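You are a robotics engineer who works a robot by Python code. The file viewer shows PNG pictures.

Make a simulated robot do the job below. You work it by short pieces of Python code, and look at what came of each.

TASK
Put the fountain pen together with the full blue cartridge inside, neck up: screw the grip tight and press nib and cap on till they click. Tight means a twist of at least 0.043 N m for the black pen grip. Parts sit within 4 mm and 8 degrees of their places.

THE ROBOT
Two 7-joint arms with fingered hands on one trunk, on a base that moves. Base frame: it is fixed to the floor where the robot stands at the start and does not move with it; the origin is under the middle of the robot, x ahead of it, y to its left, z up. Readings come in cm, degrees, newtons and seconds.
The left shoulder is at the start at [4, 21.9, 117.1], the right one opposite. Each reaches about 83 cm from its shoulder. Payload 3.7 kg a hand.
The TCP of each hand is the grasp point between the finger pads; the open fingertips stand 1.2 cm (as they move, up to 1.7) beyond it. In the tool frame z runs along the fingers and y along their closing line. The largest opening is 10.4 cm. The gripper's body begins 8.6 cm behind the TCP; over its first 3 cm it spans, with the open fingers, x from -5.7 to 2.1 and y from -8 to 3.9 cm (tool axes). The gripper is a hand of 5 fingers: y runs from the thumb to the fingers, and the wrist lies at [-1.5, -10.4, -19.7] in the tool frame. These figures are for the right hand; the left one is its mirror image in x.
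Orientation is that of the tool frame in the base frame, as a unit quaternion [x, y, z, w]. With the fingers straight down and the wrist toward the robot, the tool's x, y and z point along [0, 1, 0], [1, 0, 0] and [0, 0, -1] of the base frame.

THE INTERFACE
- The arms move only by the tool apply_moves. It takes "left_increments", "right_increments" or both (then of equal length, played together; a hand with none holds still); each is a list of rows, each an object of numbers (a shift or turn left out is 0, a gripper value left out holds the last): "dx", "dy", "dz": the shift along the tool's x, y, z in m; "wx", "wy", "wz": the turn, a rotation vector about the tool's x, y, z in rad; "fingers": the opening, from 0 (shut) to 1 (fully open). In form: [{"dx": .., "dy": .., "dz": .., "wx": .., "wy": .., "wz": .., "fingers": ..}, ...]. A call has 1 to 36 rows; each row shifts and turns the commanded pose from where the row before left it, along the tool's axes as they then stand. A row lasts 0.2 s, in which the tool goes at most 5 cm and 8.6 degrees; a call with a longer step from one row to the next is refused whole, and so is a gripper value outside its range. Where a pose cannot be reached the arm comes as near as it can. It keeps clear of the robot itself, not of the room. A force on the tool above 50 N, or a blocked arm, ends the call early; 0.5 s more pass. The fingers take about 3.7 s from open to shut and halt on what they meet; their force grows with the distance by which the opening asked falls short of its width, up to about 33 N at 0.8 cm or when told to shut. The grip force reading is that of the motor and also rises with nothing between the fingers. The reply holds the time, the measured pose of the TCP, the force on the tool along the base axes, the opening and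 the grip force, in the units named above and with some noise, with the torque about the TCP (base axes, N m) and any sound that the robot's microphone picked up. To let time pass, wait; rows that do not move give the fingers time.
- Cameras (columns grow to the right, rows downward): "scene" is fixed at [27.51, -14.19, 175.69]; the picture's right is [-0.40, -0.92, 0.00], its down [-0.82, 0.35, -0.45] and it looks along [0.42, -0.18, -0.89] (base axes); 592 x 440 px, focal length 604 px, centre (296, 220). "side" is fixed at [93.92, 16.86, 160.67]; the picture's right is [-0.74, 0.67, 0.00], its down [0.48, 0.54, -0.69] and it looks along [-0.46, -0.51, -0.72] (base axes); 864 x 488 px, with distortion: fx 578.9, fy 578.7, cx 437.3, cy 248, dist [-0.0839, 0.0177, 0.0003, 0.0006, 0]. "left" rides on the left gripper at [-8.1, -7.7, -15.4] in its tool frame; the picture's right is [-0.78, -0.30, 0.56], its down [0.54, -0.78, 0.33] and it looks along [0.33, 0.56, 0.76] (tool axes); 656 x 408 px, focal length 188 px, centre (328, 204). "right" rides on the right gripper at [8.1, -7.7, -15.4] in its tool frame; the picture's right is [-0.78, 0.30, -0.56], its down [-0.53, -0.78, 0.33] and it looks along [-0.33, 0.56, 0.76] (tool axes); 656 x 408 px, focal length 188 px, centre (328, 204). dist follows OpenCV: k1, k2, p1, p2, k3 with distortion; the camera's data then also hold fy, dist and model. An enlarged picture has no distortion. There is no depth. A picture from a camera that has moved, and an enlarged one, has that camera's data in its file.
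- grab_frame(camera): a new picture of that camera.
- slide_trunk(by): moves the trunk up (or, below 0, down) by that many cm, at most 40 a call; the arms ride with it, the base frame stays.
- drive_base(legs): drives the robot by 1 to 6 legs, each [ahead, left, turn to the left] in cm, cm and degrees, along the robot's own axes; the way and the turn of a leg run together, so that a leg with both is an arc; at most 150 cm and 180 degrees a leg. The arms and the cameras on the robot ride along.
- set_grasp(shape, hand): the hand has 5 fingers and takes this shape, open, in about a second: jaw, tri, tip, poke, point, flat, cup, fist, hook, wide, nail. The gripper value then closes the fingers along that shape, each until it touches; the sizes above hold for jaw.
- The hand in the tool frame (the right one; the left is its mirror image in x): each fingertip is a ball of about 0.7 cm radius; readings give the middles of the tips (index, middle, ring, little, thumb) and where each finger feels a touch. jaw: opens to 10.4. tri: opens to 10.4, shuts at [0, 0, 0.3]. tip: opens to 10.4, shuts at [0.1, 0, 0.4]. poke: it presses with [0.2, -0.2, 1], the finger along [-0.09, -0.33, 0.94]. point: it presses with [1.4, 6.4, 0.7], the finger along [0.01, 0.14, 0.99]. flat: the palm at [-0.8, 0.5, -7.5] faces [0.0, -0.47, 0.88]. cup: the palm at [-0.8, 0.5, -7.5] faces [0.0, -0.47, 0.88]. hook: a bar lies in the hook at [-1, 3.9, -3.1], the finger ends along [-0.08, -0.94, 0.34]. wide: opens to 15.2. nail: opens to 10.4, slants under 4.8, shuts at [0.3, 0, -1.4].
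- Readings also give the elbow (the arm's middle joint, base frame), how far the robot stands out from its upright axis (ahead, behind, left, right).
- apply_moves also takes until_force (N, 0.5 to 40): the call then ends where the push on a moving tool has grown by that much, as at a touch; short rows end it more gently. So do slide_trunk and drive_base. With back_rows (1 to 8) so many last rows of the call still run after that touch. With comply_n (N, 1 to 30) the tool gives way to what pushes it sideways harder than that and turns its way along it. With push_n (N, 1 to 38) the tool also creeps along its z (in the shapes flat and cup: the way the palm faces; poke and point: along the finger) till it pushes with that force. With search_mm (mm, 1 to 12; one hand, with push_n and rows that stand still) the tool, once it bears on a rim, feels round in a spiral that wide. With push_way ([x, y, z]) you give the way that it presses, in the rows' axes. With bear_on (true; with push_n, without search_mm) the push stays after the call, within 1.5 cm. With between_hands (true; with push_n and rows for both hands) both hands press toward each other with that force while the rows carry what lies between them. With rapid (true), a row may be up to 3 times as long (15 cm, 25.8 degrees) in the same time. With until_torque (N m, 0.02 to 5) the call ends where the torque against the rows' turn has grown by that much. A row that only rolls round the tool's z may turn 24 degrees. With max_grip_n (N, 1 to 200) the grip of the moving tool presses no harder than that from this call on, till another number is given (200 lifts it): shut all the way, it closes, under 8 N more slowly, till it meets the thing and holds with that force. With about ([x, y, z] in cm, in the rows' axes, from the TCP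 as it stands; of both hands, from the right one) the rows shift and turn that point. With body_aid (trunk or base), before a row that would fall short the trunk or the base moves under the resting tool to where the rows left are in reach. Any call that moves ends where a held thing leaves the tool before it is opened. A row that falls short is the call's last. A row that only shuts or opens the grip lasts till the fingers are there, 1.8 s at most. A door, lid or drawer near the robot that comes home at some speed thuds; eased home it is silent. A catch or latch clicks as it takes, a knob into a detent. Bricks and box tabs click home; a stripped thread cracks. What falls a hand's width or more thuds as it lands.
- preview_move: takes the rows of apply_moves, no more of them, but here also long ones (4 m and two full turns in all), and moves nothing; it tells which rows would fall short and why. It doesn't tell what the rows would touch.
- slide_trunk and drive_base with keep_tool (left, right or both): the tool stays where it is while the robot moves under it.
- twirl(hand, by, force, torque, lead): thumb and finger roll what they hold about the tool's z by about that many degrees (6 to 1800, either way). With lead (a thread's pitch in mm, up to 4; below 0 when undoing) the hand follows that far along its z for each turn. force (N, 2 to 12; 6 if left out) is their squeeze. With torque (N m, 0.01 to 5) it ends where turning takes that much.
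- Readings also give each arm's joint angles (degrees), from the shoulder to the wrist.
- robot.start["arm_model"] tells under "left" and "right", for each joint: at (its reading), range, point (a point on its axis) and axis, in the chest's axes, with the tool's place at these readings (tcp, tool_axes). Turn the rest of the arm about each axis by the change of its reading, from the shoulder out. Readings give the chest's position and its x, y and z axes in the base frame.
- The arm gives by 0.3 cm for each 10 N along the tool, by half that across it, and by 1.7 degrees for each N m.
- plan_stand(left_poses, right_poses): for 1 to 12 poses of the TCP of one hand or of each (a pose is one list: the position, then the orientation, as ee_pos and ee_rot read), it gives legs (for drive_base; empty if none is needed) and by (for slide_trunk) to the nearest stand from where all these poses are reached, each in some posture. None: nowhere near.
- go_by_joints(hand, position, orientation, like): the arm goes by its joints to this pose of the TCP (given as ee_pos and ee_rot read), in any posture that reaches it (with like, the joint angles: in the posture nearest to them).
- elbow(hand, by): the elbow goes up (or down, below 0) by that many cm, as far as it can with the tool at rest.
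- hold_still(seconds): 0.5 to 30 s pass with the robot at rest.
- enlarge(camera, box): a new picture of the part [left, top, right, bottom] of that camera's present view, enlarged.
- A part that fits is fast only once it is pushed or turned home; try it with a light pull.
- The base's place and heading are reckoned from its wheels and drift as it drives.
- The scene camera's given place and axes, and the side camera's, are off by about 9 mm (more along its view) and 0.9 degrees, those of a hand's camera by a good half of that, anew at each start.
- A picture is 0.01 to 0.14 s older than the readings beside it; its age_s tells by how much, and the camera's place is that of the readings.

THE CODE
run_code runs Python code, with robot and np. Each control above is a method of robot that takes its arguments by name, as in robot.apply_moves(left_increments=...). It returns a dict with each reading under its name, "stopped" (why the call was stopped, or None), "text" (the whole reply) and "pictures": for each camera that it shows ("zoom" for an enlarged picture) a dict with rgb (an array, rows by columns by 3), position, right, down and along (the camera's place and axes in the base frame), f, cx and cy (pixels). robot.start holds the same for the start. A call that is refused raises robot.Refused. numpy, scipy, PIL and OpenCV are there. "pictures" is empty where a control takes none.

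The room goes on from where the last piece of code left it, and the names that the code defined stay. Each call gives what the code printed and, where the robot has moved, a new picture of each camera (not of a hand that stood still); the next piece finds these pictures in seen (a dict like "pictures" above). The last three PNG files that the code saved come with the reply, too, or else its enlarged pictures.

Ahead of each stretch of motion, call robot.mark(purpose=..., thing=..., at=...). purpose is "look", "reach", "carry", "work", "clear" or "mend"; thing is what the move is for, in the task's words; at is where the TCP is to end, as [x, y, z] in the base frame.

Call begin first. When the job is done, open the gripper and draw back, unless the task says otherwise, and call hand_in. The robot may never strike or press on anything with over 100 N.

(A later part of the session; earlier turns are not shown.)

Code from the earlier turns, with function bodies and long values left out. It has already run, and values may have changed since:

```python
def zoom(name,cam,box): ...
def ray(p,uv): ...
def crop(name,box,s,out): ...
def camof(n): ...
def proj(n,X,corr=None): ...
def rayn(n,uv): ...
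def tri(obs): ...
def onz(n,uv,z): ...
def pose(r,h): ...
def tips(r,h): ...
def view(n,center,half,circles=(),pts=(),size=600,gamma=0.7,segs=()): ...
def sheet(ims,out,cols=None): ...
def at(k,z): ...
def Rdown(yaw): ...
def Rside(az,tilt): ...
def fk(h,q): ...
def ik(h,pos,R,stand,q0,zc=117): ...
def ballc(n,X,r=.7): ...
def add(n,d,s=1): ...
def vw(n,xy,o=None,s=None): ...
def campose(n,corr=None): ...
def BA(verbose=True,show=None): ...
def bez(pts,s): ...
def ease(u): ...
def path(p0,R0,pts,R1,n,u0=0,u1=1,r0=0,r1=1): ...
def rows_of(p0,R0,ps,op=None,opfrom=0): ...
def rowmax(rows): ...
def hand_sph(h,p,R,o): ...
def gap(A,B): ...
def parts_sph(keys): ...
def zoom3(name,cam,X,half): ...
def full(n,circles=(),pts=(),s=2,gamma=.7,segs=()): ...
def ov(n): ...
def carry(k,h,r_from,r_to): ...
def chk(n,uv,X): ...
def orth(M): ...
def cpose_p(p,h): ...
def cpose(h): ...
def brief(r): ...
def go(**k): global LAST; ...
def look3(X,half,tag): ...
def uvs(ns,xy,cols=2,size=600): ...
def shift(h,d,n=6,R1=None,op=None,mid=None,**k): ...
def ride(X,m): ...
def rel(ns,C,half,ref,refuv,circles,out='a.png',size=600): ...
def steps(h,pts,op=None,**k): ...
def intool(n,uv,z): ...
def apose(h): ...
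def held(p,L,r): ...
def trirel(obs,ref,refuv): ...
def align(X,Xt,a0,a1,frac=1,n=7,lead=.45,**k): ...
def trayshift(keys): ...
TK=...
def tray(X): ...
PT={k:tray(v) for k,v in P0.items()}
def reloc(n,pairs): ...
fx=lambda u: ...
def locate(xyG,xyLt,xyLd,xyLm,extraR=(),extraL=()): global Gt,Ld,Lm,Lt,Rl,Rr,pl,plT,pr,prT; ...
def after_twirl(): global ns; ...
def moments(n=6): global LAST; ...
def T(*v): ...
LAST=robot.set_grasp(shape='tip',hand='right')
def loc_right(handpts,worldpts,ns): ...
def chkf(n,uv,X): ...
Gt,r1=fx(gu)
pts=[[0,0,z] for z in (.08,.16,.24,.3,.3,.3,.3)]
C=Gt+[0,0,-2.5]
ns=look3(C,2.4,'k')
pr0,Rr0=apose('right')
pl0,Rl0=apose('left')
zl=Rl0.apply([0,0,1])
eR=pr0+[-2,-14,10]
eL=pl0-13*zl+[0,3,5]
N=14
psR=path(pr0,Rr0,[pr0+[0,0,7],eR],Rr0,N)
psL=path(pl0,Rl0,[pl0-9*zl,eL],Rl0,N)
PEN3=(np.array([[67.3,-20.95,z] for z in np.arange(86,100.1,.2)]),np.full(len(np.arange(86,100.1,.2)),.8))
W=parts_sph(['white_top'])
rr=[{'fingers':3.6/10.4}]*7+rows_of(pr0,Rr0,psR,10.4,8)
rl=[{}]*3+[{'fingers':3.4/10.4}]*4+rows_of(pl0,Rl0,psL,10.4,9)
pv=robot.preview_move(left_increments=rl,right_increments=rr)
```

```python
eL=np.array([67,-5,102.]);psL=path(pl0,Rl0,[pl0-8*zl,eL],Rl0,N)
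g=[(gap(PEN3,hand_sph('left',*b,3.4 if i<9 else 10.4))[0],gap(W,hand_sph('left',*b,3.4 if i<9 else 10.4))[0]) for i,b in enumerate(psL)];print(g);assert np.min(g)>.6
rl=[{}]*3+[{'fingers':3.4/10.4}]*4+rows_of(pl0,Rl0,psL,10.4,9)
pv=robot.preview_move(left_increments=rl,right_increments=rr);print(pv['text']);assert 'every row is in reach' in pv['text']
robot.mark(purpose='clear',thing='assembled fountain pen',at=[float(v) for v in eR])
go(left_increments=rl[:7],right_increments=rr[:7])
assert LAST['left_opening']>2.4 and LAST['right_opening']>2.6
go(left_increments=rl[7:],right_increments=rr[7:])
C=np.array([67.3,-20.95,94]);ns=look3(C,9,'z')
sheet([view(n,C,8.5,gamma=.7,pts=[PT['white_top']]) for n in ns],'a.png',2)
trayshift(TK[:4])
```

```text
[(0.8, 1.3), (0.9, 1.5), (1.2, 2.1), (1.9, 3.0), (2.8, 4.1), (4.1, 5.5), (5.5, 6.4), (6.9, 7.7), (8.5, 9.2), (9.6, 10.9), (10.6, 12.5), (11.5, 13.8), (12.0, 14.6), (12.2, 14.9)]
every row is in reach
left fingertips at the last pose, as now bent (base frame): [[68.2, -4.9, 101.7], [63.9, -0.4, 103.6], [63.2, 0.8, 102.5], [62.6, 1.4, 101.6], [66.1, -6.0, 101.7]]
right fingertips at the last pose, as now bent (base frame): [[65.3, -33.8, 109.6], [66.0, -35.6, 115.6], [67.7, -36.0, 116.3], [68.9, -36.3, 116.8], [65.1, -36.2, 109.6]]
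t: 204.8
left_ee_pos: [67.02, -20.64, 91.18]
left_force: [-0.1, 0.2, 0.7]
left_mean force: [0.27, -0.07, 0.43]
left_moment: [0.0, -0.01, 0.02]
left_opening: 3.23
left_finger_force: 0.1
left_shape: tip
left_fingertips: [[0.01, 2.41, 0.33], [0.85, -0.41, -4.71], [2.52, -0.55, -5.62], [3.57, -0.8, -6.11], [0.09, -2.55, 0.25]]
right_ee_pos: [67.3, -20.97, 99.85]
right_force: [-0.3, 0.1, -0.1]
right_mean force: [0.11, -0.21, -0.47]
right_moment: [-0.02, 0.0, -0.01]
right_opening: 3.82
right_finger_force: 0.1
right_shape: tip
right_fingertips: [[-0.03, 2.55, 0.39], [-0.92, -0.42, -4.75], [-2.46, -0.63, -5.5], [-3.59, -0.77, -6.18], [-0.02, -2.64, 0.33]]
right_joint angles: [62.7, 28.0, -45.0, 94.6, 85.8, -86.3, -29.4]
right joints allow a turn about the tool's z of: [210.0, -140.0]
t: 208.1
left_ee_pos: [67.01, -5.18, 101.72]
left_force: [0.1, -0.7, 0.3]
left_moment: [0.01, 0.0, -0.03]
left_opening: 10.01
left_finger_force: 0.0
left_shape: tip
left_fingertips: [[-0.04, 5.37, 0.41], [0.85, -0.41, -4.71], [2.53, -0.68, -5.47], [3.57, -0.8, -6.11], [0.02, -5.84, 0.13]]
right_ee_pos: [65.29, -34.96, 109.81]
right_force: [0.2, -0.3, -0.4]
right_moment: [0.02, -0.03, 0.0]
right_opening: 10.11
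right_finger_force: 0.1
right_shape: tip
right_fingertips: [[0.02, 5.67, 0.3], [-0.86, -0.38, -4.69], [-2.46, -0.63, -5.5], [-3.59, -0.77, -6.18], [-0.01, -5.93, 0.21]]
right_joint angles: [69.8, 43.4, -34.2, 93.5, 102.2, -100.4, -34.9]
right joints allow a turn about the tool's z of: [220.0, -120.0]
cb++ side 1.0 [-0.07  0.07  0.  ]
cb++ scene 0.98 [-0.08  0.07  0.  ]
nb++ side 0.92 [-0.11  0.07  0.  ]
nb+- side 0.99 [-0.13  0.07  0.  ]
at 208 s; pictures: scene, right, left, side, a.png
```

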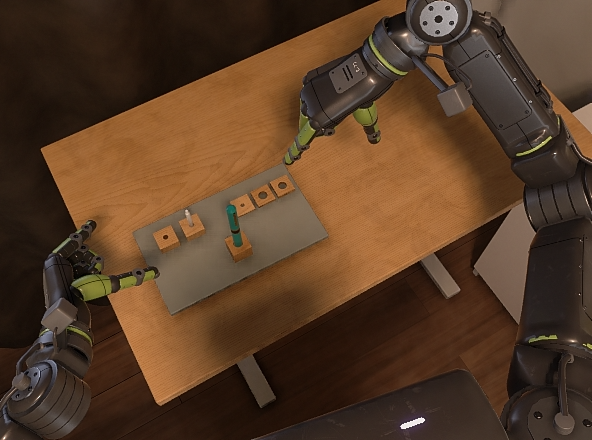

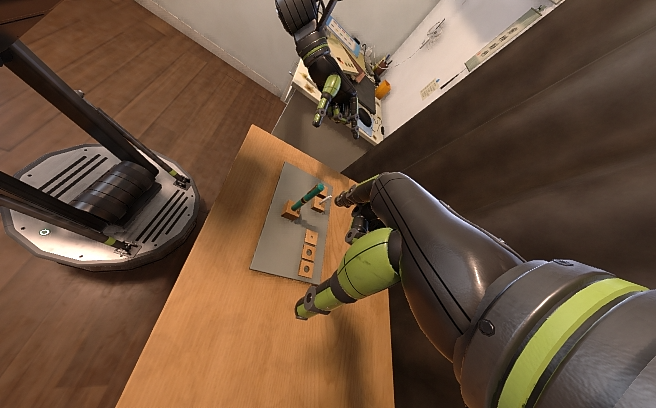

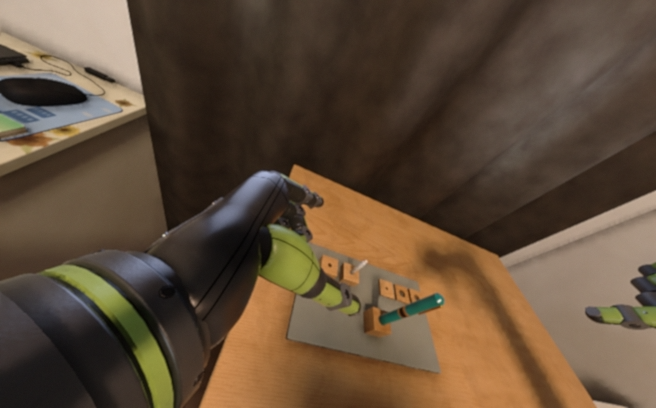

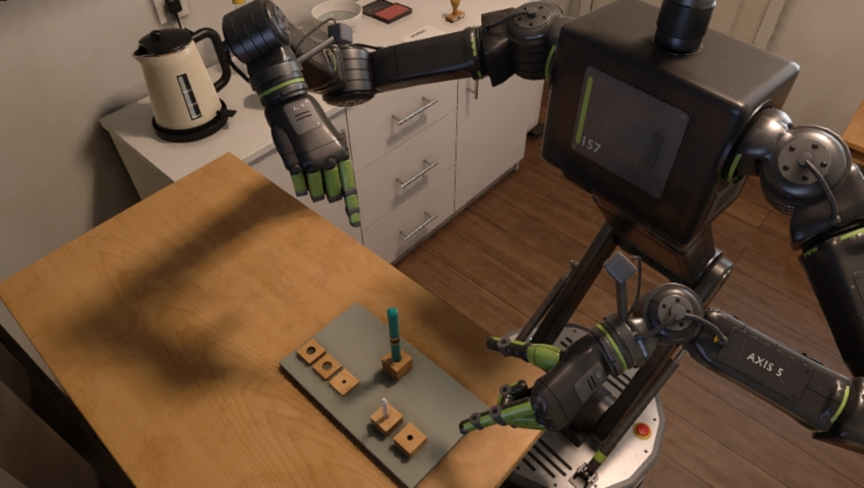

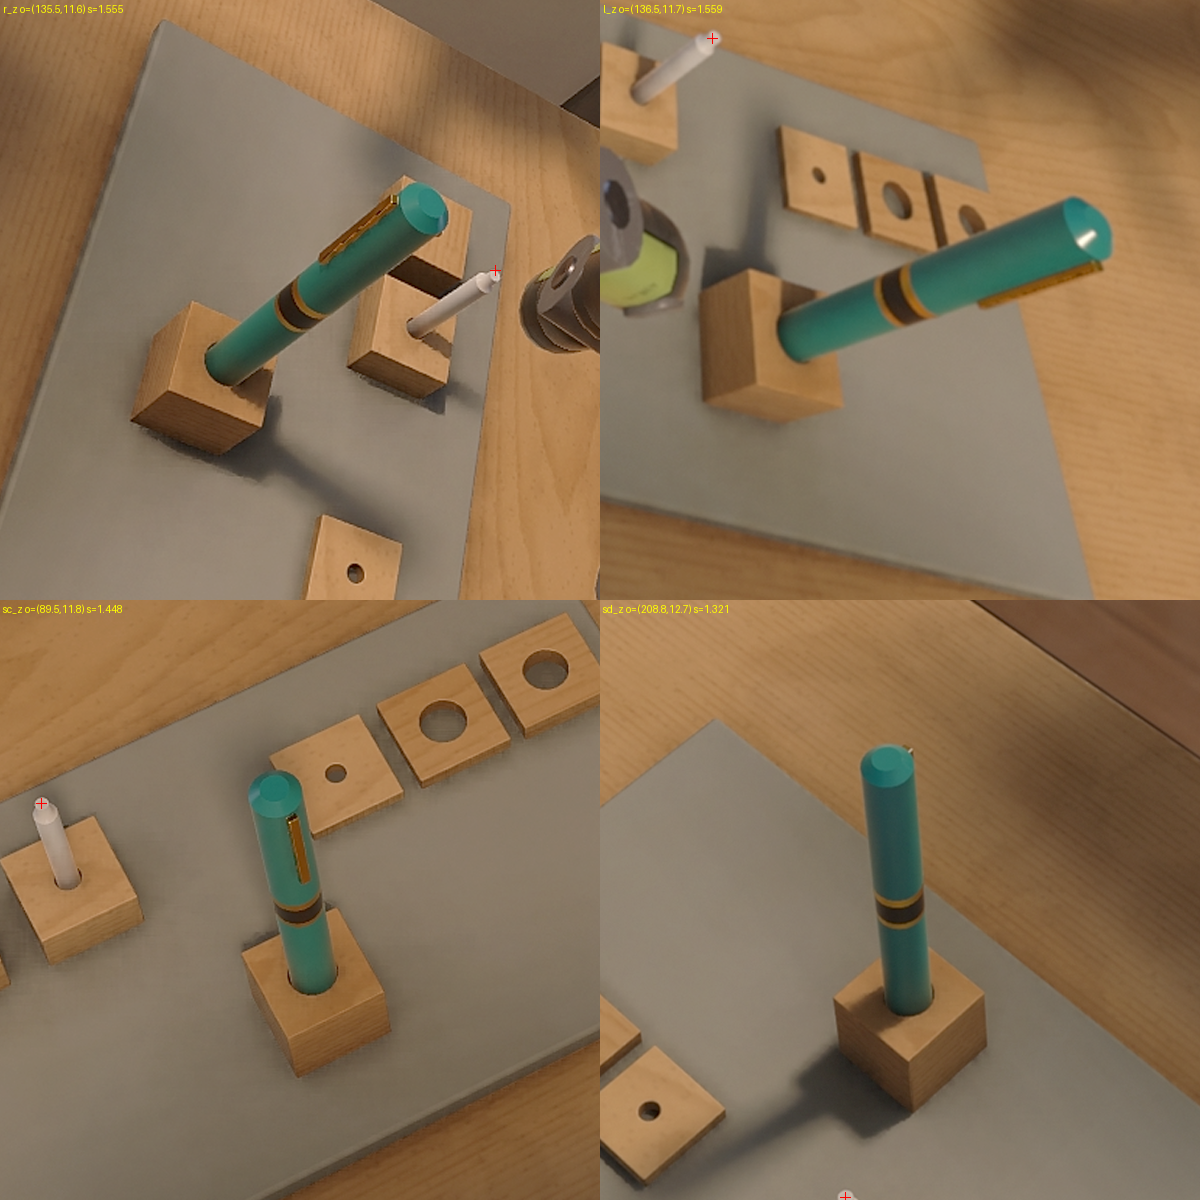

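Request:
hand_in()

```text
Handed in.
```

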